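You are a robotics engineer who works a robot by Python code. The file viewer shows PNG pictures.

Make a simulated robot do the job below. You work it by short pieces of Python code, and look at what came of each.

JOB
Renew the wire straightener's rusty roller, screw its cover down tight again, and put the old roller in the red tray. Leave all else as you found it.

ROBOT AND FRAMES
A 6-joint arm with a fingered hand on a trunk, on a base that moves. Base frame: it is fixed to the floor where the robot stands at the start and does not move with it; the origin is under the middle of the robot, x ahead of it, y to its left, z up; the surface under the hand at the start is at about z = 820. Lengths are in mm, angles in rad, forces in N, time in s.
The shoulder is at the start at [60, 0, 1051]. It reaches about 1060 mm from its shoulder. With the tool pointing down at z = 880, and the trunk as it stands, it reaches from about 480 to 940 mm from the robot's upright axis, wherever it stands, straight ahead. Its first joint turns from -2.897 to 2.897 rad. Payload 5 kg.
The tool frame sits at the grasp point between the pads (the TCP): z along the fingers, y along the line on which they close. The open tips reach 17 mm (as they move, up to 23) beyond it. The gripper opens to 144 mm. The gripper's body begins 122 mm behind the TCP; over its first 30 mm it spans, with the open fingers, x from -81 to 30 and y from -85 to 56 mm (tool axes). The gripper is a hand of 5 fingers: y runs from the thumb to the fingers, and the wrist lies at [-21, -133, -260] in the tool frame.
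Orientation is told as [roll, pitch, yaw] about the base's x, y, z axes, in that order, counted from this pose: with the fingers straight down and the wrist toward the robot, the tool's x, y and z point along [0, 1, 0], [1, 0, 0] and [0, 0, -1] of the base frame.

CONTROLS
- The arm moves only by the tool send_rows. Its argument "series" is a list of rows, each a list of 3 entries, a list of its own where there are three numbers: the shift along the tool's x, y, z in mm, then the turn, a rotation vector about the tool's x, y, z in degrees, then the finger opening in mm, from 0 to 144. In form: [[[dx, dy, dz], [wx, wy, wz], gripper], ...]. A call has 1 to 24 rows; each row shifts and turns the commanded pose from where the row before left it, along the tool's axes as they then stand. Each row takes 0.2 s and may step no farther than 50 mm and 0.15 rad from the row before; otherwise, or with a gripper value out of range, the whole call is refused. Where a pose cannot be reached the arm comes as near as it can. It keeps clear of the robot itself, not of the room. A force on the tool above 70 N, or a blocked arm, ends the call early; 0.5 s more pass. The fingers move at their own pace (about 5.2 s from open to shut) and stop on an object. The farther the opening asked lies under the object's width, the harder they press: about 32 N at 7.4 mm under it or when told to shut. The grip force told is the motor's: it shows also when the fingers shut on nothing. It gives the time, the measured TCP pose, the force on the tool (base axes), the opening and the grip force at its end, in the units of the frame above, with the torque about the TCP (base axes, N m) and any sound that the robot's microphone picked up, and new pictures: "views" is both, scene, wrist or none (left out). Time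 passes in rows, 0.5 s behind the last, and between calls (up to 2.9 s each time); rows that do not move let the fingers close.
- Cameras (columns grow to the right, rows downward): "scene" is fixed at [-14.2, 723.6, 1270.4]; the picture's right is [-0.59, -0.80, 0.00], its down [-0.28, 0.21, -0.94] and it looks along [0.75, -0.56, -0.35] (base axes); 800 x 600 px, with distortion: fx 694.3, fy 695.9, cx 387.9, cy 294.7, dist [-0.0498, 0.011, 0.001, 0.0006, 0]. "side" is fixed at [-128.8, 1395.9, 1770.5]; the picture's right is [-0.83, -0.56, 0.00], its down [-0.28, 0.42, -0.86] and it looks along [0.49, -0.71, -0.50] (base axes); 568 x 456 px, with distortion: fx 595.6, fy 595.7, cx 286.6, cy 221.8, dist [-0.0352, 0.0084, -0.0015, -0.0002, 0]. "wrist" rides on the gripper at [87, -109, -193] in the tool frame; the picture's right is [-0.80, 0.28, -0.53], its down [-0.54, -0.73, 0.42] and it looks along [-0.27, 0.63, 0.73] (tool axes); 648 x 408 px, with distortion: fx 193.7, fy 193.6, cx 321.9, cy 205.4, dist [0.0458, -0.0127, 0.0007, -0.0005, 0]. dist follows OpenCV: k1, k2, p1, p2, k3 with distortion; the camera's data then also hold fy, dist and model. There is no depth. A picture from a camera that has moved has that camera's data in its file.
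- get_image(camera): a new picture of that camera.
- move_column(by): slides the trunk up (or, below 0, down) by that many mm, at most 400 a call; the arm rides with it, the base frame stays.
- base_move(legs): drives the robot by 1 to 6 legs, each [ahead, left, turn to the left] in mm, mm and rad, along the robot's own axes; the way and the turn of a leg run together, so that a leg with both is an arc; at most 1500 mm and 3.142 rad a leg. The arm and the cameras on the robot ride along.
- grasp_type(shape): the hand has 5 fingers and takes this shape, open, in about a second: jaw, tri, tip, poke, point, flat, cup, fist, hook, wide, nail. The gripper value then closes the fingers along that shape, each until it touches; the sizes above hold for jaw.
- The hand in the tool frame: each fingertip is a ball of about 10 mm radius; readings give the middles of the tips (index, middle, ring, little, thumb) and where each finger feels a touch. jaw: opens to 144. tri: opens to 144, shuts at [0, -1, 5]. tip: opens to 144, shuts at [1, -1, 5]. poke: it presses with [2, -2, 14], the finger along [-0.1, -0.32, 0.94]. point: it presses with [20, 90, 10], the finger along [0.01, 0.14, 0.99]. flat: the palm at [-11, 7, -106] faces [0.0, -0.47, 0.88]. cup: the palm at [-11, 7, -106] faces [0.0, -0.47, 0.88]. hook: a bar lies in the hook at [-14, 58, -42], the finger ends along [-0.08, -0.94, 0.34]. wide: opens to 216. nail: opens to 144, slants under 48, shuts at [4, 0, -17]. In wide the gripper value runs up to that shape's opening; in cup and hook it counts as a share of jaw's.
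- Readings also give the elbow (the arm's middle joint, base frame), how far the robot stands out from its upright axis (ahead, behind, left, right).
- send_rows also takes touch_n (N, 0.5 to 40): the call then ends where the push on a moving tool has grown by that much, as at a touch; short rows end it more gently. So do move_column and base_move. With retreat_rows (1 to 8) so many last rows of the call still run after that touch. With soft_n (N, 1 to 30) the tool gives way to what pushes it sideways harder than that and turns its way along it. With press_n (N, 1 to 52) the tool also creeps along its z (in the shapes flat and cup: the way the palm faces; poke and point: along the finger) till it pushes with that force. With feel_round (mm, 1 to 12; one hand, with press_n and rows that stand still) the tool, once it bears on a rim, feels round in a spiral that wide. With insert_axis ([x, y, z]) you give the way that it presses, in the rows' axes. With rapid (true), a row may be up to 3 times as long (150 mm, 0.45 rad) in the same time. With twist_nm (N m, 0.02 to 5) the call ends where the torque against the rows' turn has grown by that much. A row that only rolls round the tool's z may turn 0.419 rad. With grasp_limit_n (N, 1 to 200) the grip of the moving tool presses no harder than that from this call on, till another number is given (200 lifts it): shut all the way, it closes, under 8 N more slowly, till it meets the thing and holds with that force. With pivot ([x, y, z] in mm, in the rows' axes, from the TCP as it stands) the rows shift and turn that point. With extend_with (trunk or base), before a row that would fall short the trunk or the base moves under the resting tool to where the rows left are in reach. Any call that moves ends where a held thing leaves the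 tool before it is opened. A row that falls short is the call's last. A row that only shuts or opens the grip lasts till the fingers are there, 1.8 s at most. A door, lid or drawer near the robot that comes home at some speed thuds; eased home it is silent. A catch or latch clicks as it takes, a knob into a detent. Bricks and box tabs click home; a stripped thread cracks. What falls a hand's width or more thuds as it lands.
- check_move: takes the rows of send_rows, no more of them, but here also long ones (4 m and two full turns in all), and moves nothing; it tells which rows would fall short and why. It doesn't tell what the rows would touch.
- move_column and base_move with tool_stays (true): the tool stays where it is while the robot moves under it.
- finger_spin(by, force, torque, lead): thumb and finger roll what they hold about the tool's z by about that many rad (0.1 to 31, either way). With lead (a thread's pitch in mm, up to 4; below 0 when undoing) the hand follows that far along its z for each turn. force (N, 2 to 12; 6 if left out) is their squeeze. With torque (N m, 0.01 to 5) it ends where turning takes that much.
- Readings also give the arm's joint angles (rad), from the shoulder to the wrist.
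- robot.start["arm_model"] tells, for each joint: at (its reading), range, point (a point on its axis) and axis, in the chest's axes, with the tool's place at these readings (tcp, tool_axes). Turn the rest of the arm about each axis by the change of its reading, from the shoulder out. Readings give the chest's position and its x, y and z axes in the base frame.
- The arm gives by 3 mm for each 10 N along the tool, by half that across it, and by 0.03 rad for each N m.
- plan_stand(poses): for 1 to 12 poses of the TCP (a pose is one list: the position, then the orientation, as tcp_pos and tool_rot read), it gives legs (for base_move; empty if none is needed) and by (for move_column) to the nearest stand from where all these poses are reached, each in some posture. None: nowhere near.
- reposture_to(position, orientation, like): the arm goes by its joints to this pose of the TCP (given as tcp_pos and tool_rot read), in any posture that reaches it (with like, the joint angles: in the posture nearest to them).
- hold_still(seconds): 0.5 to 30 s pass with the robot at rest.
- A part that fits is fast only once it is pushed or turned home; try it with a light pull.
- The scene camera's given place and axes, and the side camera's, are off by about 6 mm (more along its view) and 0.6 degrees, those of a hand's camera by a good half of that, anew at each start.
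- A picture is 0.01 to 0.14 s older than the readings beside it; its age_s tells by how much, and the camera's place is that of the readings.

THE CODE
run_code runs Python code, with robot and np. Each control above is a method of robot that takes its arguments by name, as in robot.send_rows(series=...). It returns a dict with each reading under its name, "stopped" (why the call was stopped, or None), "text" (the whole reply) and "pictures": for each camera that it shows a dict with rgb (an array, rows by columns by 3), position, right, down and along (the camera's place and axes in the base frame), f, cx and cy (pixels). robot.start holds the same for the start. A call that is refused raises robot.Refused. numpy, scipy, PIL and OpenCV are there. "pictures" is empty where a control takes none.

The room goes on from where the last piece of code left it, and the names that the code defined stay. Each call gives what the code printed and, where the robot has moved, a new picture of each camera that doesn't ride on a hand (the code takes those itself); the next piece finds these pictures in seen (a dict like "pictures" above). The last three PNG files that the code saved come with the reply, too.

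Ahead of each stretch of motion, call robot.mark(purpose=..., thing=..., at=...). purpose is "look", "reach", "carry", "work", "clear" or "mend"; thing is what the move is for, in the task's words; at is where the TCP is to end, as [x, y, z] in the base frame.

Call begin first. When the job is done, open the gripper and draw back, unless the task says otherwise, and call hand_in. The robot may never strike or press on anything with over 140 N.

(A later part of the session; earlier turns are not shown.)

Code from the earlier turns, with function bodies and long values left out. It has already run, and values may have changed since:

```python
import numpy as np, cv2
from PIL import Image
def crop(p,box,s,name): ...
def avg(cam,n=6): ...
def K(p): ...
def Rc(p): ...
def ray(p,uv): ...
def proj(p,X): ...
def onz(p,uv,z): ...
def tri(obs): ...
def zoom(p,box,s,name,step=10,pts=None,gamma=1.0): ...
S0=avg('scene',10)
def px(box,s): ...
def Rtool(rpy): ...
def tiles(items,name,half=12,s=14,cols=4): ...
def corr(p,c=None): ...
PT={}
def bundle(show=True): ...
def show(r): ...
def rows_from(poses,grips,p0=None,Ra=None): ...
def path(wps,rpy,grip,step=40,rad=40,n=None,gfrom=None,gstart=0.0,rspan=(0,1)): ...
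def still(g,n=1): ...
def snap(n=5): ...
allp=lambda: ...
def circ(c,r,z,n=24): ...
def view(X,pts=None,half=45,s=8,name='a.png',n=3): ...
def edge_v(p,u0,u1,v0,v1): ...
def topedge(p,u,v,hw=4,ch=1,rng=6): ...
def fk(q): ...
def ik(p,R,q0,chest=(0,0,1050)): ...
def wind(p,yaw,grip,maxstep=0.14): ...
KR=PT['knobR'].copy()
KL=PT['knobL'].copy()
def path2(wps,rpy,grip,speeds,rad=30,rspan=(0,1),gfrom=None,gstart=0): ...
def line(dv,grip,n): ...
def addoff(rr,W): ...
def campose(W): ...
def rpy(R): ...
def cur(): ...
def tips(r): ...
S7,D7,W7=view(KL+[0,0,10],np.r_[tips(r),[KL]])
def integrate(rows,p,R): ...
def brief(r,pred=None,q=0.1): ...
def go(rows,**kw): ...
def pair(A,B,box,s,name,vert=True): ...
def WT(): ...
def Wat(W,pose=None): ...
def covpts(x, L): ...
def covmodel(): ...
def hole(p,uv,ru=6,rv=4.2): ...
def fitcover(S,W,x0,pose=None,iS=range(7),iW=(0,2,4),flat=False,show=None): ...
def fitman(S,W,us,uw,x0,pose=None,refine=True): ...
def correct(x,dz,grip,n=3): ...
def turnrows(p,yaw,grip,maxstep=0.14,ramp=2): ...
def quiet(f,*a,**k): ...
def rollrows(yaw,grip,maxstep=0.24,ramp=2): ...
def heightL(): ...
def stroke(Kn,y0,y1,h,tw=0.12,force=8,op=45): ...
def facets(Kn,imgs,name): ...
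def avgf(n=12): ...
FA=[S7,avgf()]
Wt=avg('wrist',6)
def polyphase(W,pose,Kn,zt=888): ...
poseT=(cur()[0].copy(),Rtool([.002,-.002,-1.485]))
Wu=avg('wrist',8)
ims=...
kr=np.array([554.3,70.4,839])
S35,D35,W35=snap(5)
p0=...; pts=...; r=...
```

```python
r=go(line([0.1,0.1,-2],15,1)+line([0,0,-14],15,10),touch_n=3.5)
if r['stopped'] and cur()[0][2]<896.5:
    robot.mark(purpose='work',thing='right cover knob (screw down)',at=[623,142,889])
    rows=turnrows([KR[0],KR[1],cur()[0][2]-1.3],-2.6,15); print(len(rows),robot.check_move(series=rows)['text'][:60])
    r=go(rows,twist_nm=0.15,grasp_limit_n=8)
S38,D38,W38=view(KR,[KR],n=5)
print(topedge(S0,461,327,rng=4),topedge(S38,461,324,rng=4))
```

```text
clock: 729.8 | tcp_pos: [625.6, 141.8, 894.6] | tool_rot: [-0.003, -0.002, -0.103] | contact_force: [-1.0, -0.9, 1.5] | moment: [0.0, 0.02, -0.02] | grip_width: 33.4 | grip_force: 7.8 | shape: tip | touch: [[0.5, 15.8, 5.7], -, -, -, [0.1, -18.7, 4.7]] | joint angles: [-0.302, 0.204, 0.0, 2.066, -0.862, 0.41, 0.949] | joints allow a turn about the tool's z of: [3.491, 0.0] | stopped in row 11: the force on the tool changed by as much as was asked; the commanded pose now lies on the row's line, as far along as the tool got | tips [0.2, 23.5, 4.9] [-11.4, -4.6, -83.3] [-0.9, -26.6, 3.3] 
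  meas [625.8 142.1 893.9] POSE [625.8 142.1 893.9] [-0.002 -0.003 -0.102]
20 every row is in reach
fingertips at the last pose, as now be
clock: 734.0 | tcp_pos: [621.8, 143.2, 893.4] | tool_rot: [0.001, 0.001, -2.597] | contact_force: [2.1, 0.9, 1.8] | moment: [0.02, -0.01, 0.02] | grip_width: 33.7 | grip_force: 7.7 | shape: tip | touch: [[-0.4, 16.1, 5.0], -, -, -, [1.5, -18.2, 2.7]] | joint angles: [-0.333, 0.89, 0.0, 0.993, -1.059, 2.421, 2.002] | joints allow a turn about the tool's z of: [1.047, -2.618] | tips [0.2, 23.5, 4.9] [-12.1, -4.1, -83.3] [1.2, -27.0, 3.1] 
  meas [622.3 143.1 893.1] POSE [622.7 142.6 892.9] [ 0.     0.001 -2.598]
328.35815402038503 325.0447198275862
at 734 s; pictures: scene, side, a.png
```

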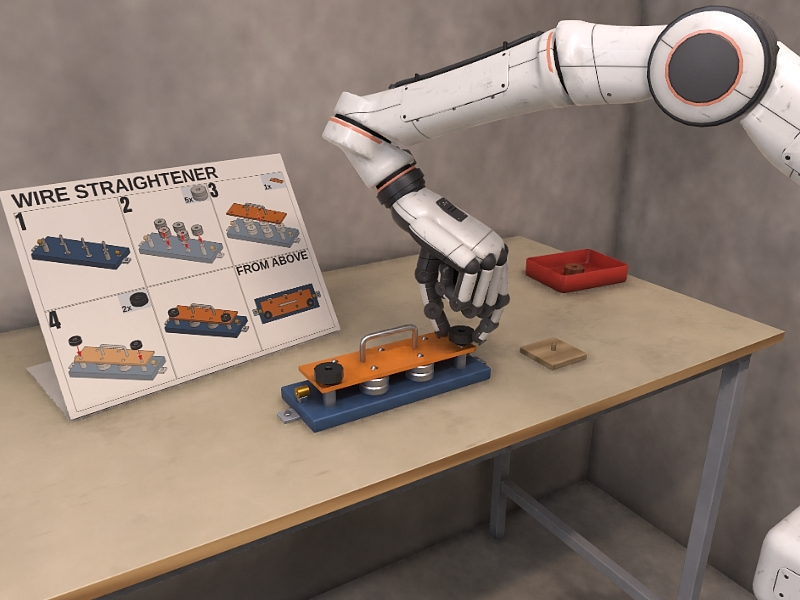

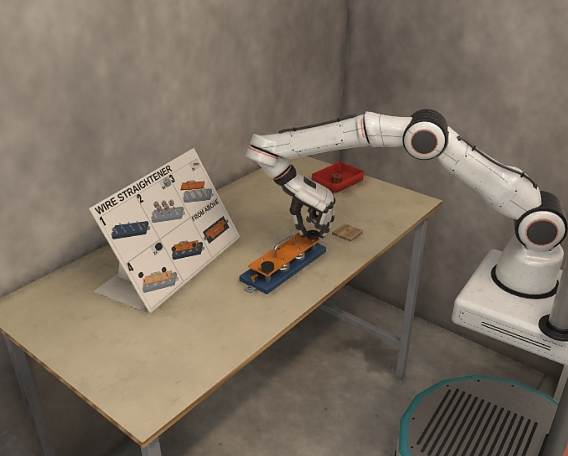

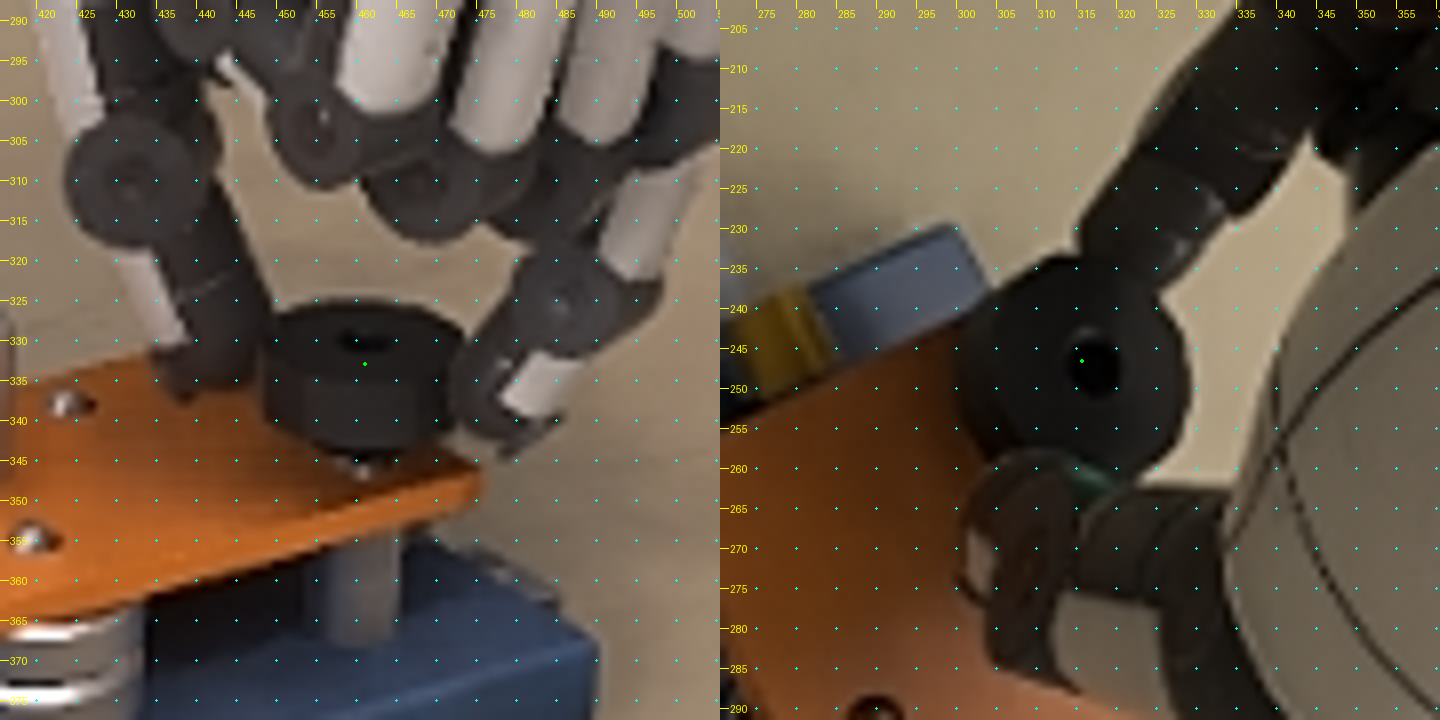

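```python
def heightR():
    p=avg('scene',3); a=p['rgb'][321:333,458:465,0].astype(float).mean(1); th=(a[:2].mean()+33)/2; i=np.argmax(a<th)
    return (328.36-(321+i-1+(a[i-1]-th)/(a[i-1]-a[i])))/0.68
h=heightR();print(h);totR=2.5
for i in range(11):
    r=stroke(KR,-0.1,-2.6,h); totR+=-0.1-r['tool_rot'][2]
    h0=h;h=heightR(); print('   h',round(h,2),'tot',round(totR,1))
    if r['stopped'] or not 0.05<h<6 or h0-h<0.1 or np.linalg.norm(r['contact_force'])>8: break
S39,D39,W39=view(KR,[KR])
```

```text
4.9593768200349535
t 744.2 gripF [1.5, 0.3, -0.9] 30.8 8.2 | end [623.  142.5 892.7] [ 0.001 -0.002 -2.6  ] F [4.2, 0.9, -0.7] M [0.02, -0.04, 0.04] 32.3 None []
   h 4.33 tot 5.0
t 754.4 gripF [0.4, 0.7, 0.0] 32.3 8.3 | end [623.  142.4 892.2] [-0.    -0.001 -2.601] F [1.7, 3.0, -0.5] M [0.01, 0.0, 0.03] 33.4 None []
   h 4.01 tot 7.5
t 764.7 gripF [2.3, -0.8, 1.4] 30.3 7.8 | end [623.  142.3 892. ] [ 0.     0.    -2.601] F [4.6, 1.3, 0.2] M [0.01, -0.1, 0.0] 32.4 None []
   h 3.68 tot 10.0
t 776.4 gripF [2.6, -0.9, 0.0] 33.5 8.3 | end [622.7 142.4 891.9] [-0.001 -0.001 -2.601] F [4.4, 3.2, -0.2] M [0.03, -0.03, 0.01] 32.1 None []
   h 2.88 tot 12.5
t 787.5 gripF [2.2, -0.7, 0.1] 30.9 8.0 | end [622.8 142.3 891.3] [-0.001  0.    -2.601] F [3.3, 3.9, 0.4] M [0.0, 0.0, 0.02] 30.8 None []
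   h 2.64 tot 15.0
t 798.3 gripF [2.3, -0.5, 0.2] 30.4 8.3 | end [623.1 142.4 890.9] [-0.001 -0.    -2.6  ] F [3.3, 0.3, -0.4] M [-0.02, -0.04, 0.01] 32.3 None []
   h 2.15 tot 17.5
t 808.7 gripF [0.1, -0.5, 0.3] 33.8 7.8 | end [623.  142.4 890.7] [-0.    -0.    -2.601] F [4.3, 3.5, 1.6] M [0.04, -0.07, 0.11] 34.2 None []
   h 1.41 tot 20.0
t 819.8 gripF [2.9, -0.9, 0.4] 32.8 7.8 | end [622.8 142.4 889.6] [-0.001  0.    -2.6  ] F [7.2, 1.8, 1.1] M [0.04, -0.04, -0.01] 32.7 None []
   h 1.16 tot 22.5
t 830.1 gripF [2.4, -1.4, -0.8] 34.0 7.9 | end [622.8 142.4 889.1] [ 0.     0.001 -2.599] F [2.4, 3.8, -0.1] M [-0.03, -0.02, 0.04] 34.1 None []
   h 0.6 tot 25.0
t 841.6 gripF [2.8, -0.6, 0.9] 32.2 8.1 | end [619.1 147.2 888.9] [-0.003 -0.005 -2.585] F [-0.6, 5.3, -0.1] M [0.0, 0.02, 0.13] 29.7 stopped in row 20: the torque grew by the amount asked; the commanded pose is now the measured one []
   h -0.01 tot 27.5
at 842 s; pictures: scene, side, a.png
```

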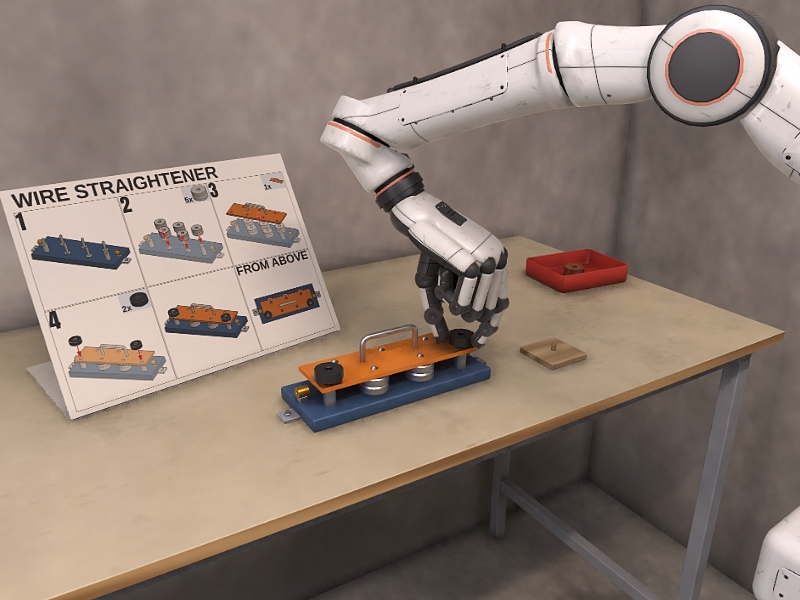

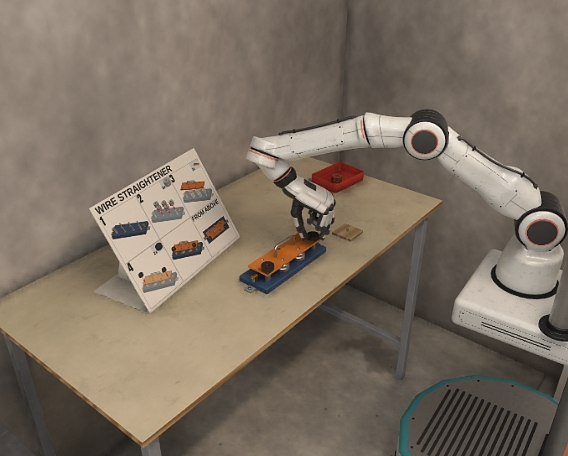

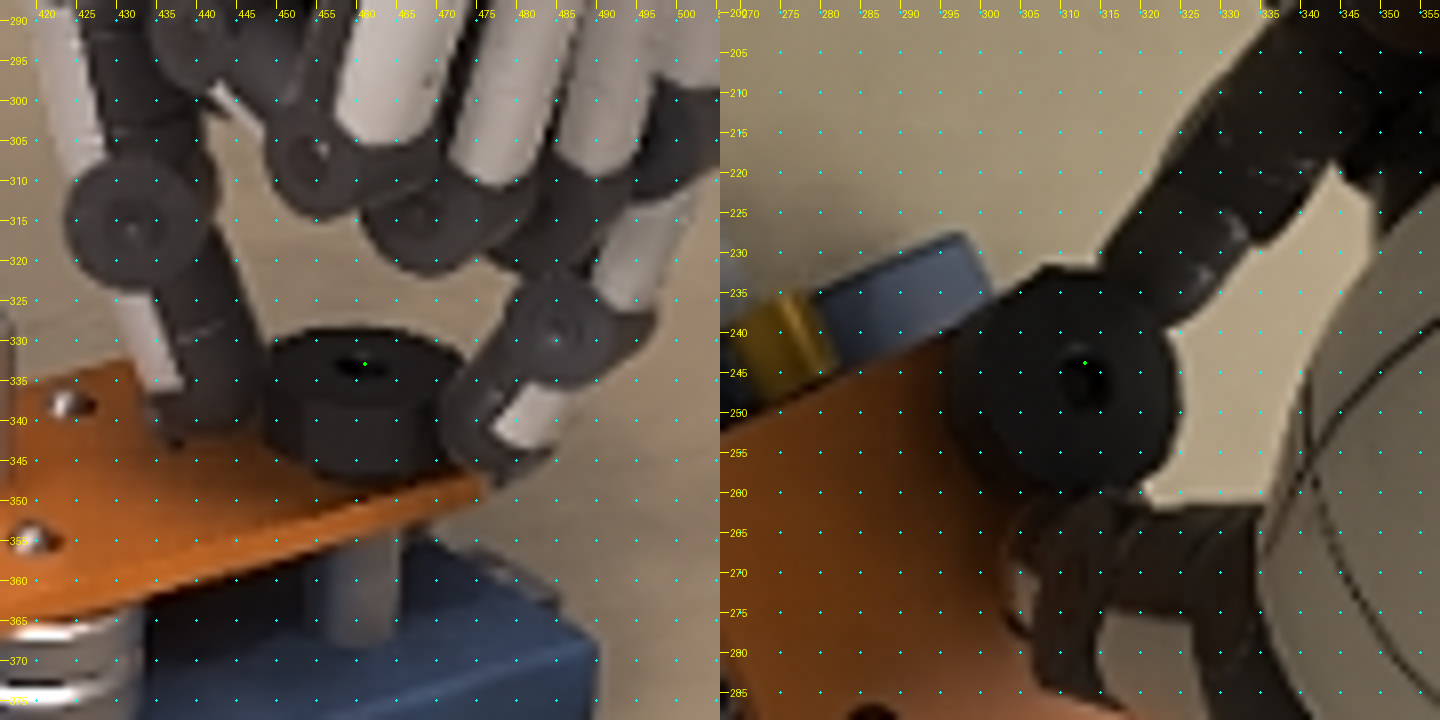

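```python
r=go(still(45)+turnrows([KR[0]+.4,KR[1],888.6],-1.3,45)+still(15),grasp_limit_n=24)
Wg=avg('wrist',6); m0=r['moment'][2]
if np.linalg.norm(r['contact_force'])<12:
    r=go(turnrows([KR[0]+.4,KR[1],888.6],-2.35,15,maxstep=0.053),twist_nm=float(np.clip(0.52-m0,0.3,0.55)))
Wt=avg('wrist',6)
tiles([(avg('scene',5),(461,333)),(Wg,(316,247)),(Wt,(316,247))],'a.png',half=30,s=10,cols=3)
print(heightR())
```

```text
clock: 847.3 | tcp_pos: [621.2, 139.8, 889.4] | tool_rot: [0.003, -0.001, -1.305] | contact_force: [-3.5, 2.0, -0.4] | moment: [-0.02, 0.01, -0.06] | grip_width: 30.7 | grip_force: 24.2 | shape: tip | touch: [[3.2, 17.5, 5.1], -, -, -, [1.0, -18.4, 4.0]] | joint angles: [-0.48, 0.503, 0.0, 1.649, -1.096, 1.459, 1.679] | joints allow a turn about the tool's z of: [2.269, -1.222] | tips [2.0, 22.8, 5.6] [-12.1, -5.7, -76.5] [0.2, -27.1, 3.8] 
  meas [622.2 140.4 888.6] POSE [622.9 141.2 888.6] [ 0.002 -0.001 -1.302]
clock: 854.5 | tcp_pos: [623.2, 142.2, 887.6] | tool_rot: [0.003, -0.005, -2.291] | contact_force: [-0.1, 2.7, -0.3] | moment: [-0.03, 0.0, 0.52] | grip_width: 28.9 | grip_force: 24.4 | shape: tip | touch: [[-0.1, 16.8, 4.8], -, -, -, [1.9, -19.0, 3.2]] | joint angles: [-0.384, 0.826, 0.0, 1.115, -1.084, 2.236, 1.901] | joints allow a turn about the tool's z of: [1.222, -2.269] | stopped in row 22: the torque grew by the amount asked; the commanded pose is now the measured one | tips [1.1, 23.3, 4.5] [-11.8, -3.4, -84.2] [0.2, -27.1, 3.8] 
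  meas [623.7 141.9 889.1] POSE [623.7 141.9 889.1] [ 0.003 -0.005 -2.292]
-0.06305543800254675
at 855 s; pictures: scene, side, a.png
```

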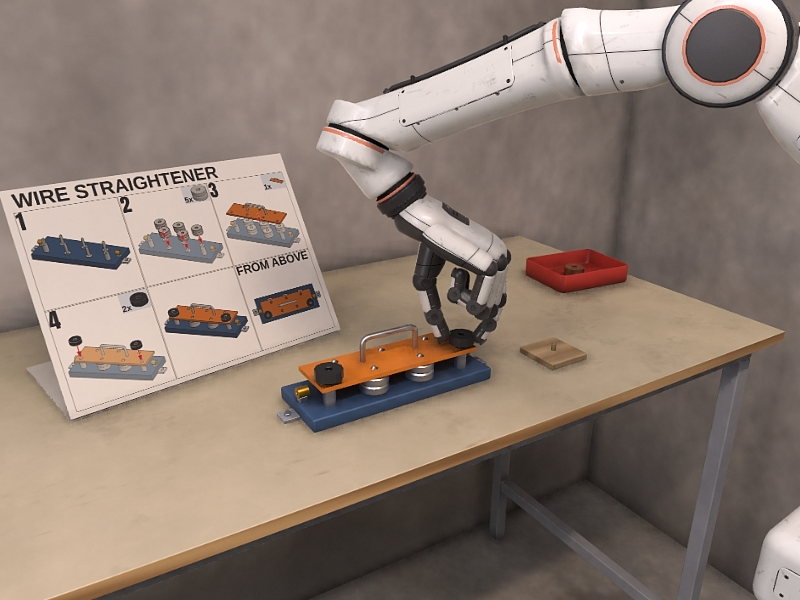

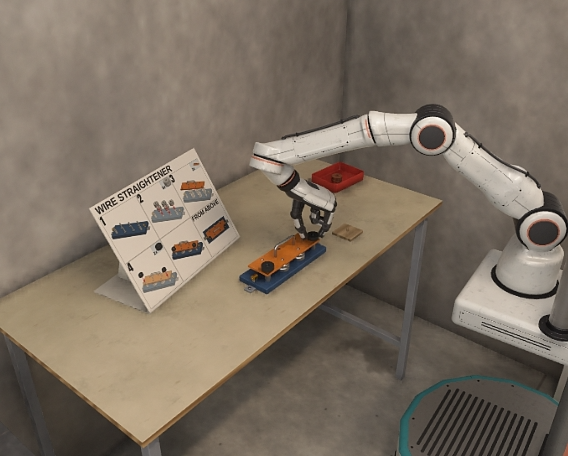

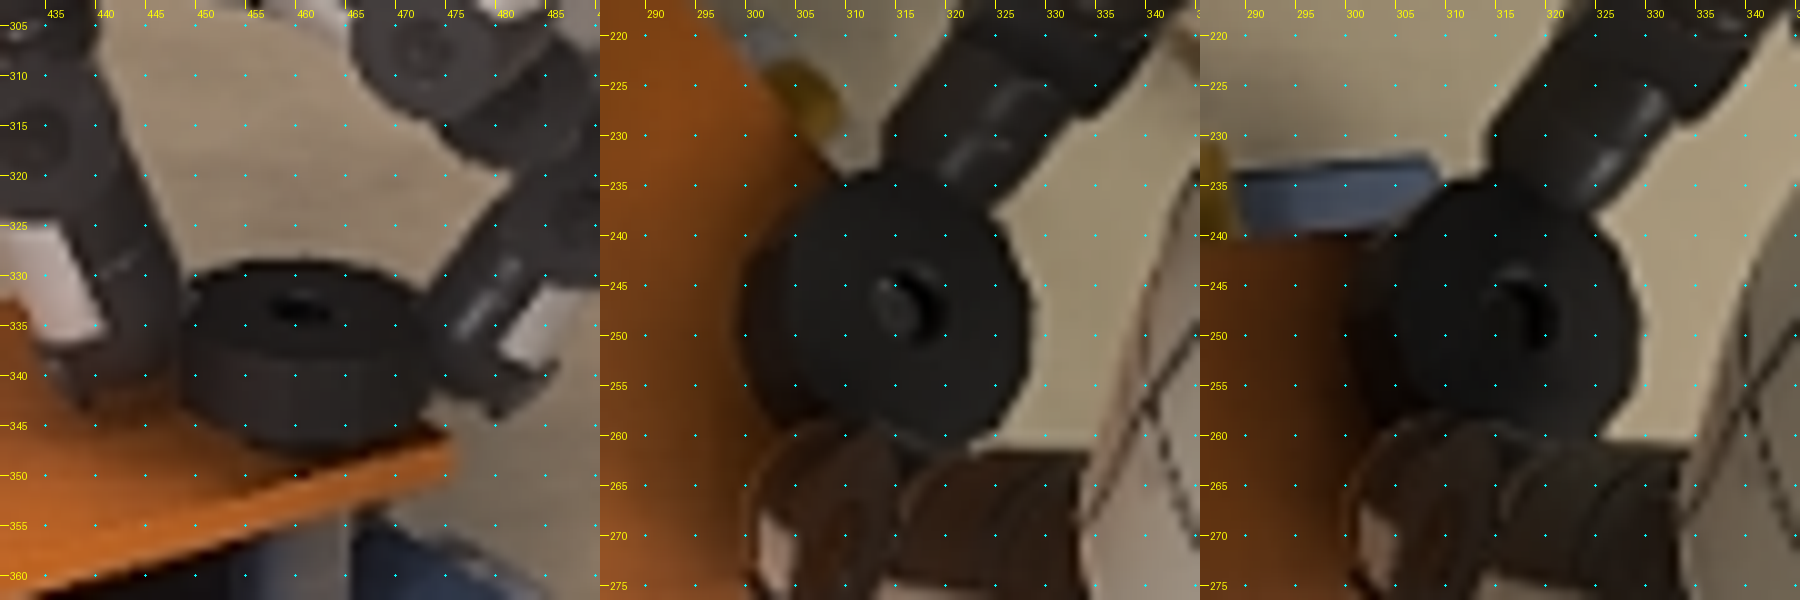

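```python
robot.mark(purpose='clear',thing='right cover knob',at=[570,60,1020])
r=go(still(45))
p0,_=cur()
r=go(path2([p0+[0,0,80],[570,60,1020]],[0,0,-1.6],120,(8,28,8),rad=[40],rspan=(.25,1),gfrom=45,gstart=.3))
SF,DF,WF=snap(8)
pair(S0,SF,(270,310,600,440),4.5,'a.png')
zoom(SF,(505,225,645,305),7,'b.png')
crop(WF,(0,0,648,408),2,'c.png')
```

```text
clock: 856.0 | tcp_pos: [622.6, 141.7, 888.4] | tool_rot: [0.004, -0.002, -2.309] | contact_force: [0.0, 0.3, 0.8] | mean force: [-0.18, 0.92, 0.02] | moment: [0.01, -0.02, -0.05] | grip_width: 44.7 | grip_force: 0.0 | shape: tip | joint angles: [-0.38, 0.827, 0.0, 1.11, -1.08, 2.243, 1.908] | joints allow a turn about the tool's z of: [1.222, -2.269] | tips [1.6, 32.1, 5.6] [-12.3, -6.3, -67.7] [0.0, -34.7, 3.7] 
  meas [623.3 141.  888.6] POSE [623.5 141.5 888.9] [ 0.003 -0.004 -2.301]
clock: 858.8 | tcp_pos: [568.7, 61.1, 1019.8] | tool_rot: [0.002, 0.001, -1.612] | contact_force: [-0.1, -0.6, -0.4] | moment: [0.0, 0.01, 0.01] | grip_width: 123.9 | grip_force: 0.1 | shape: tip | joint angles: [-0.374, 0.258, 0.0, 1.658, -1.169, 1.85, 1.518] | joints allow a turn about the tool's z of: [2.269, -1.571] | tips [1.4, 69.8, 5.5] [-12.6, -5.5, -66.7] [-0.1, -72.0, 5.0] 
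  meas [ 568.5   61.  1020.1] POSE [ 569.2   60.5 1020. ] [ 0.001  0.    -1.606]
at 859 s; pictures: scene, side, a.png, b.png, c.png
```

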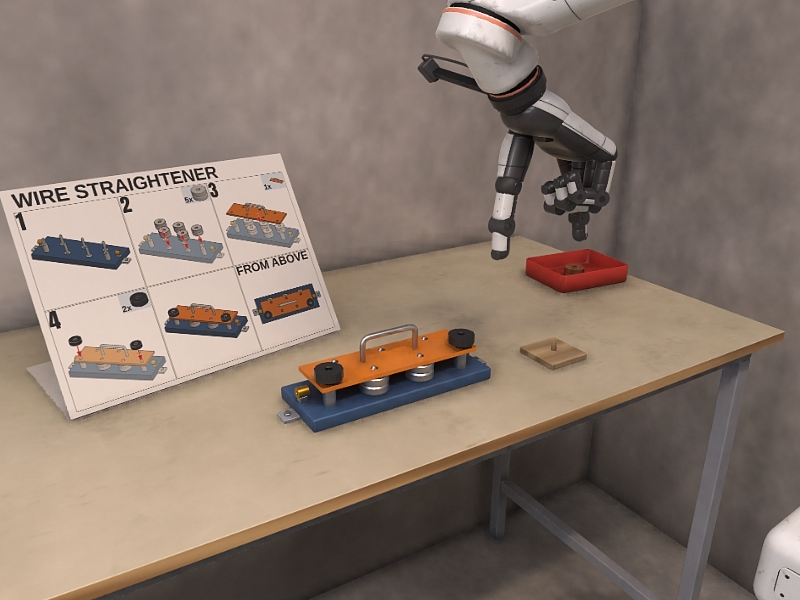

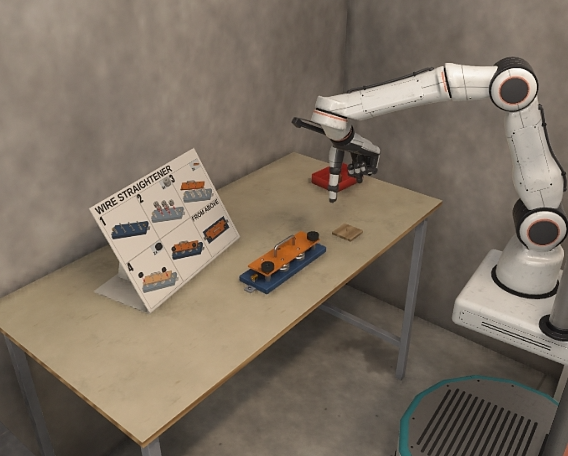

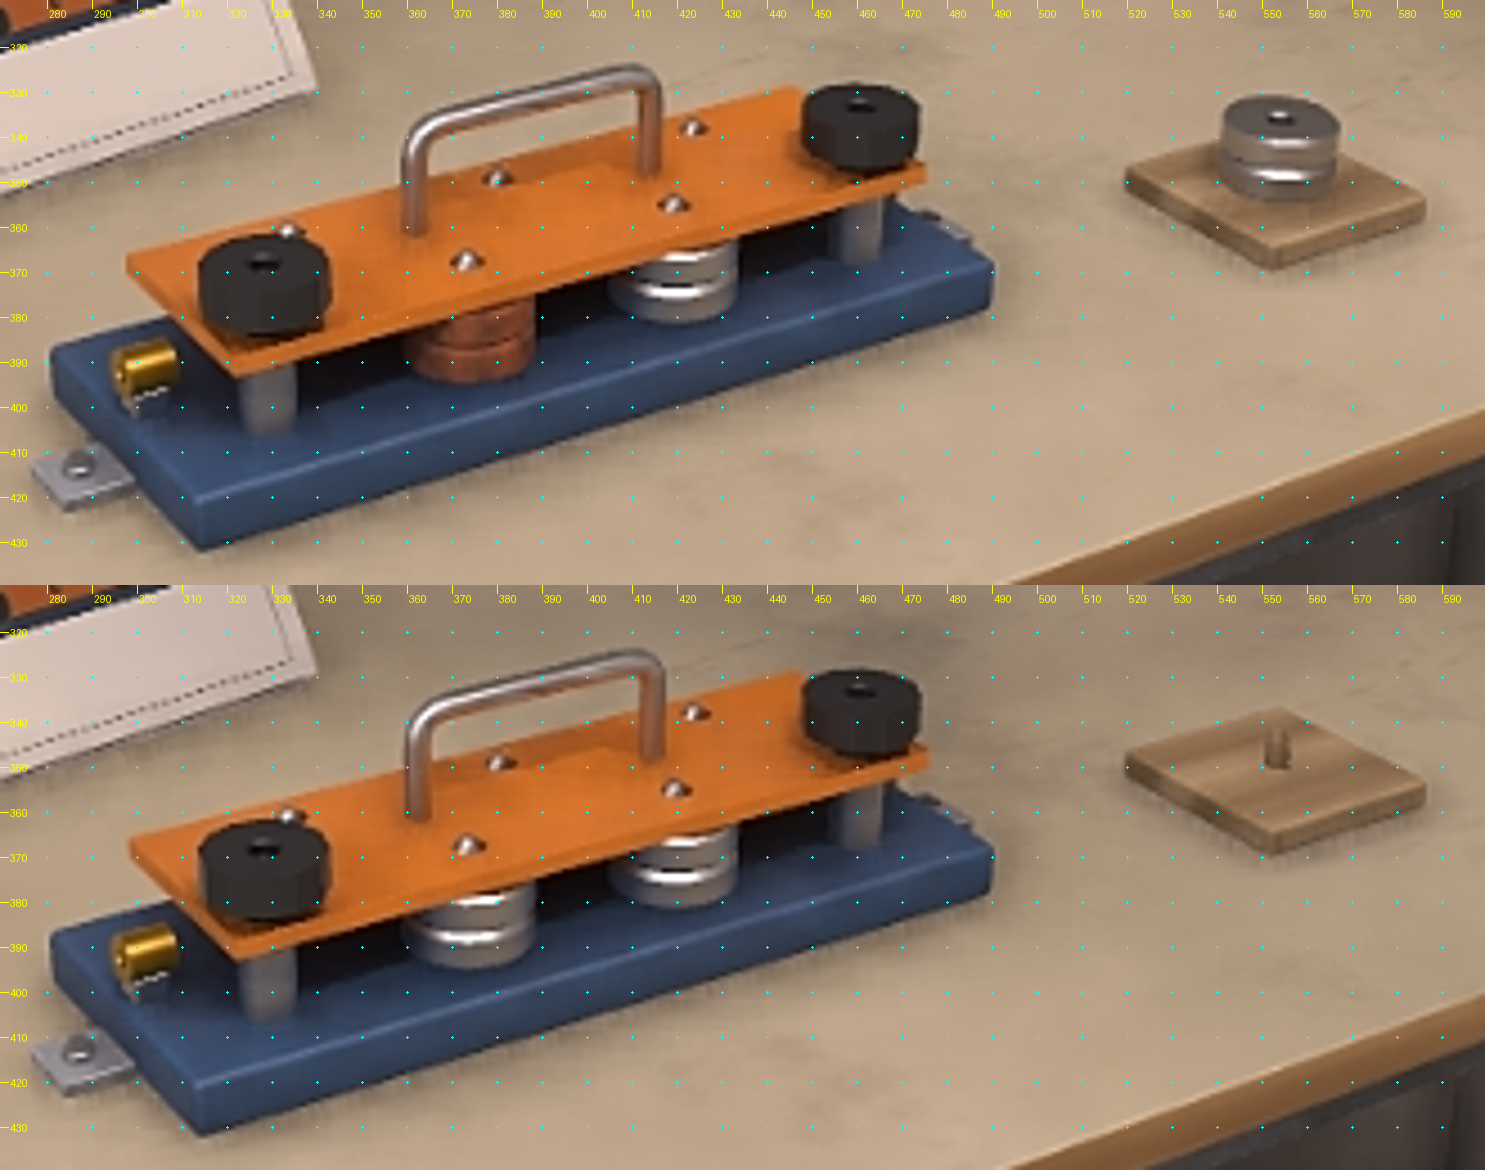

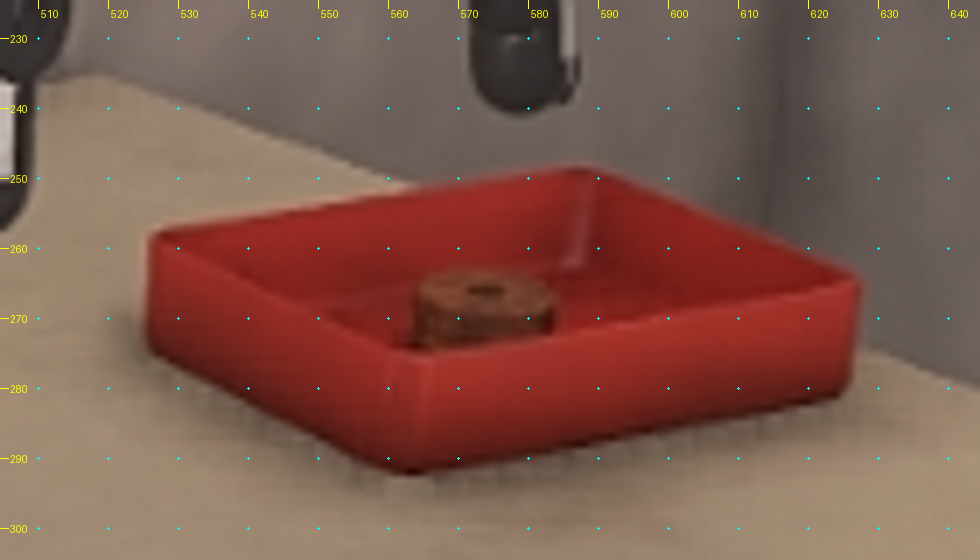

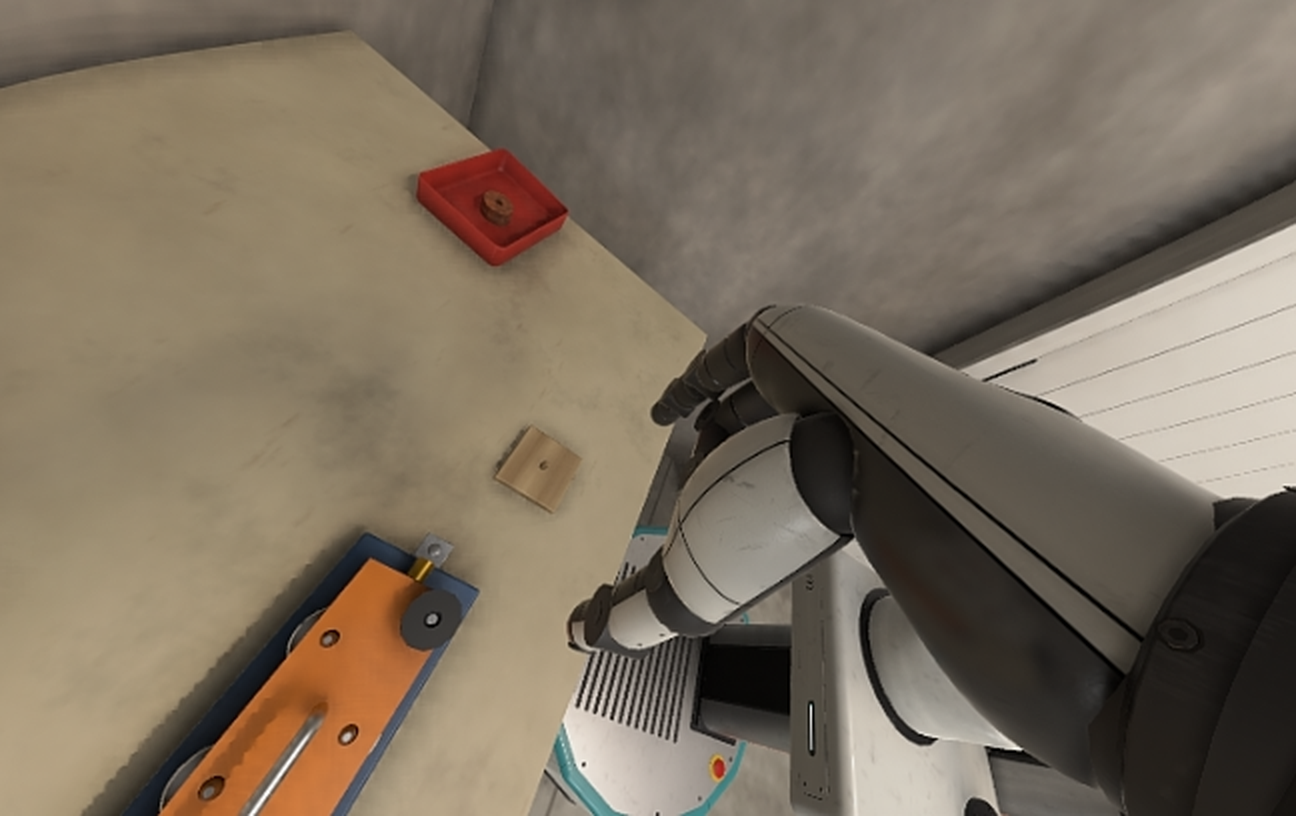

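Request:
hand_in()

```text
Handed in.
```

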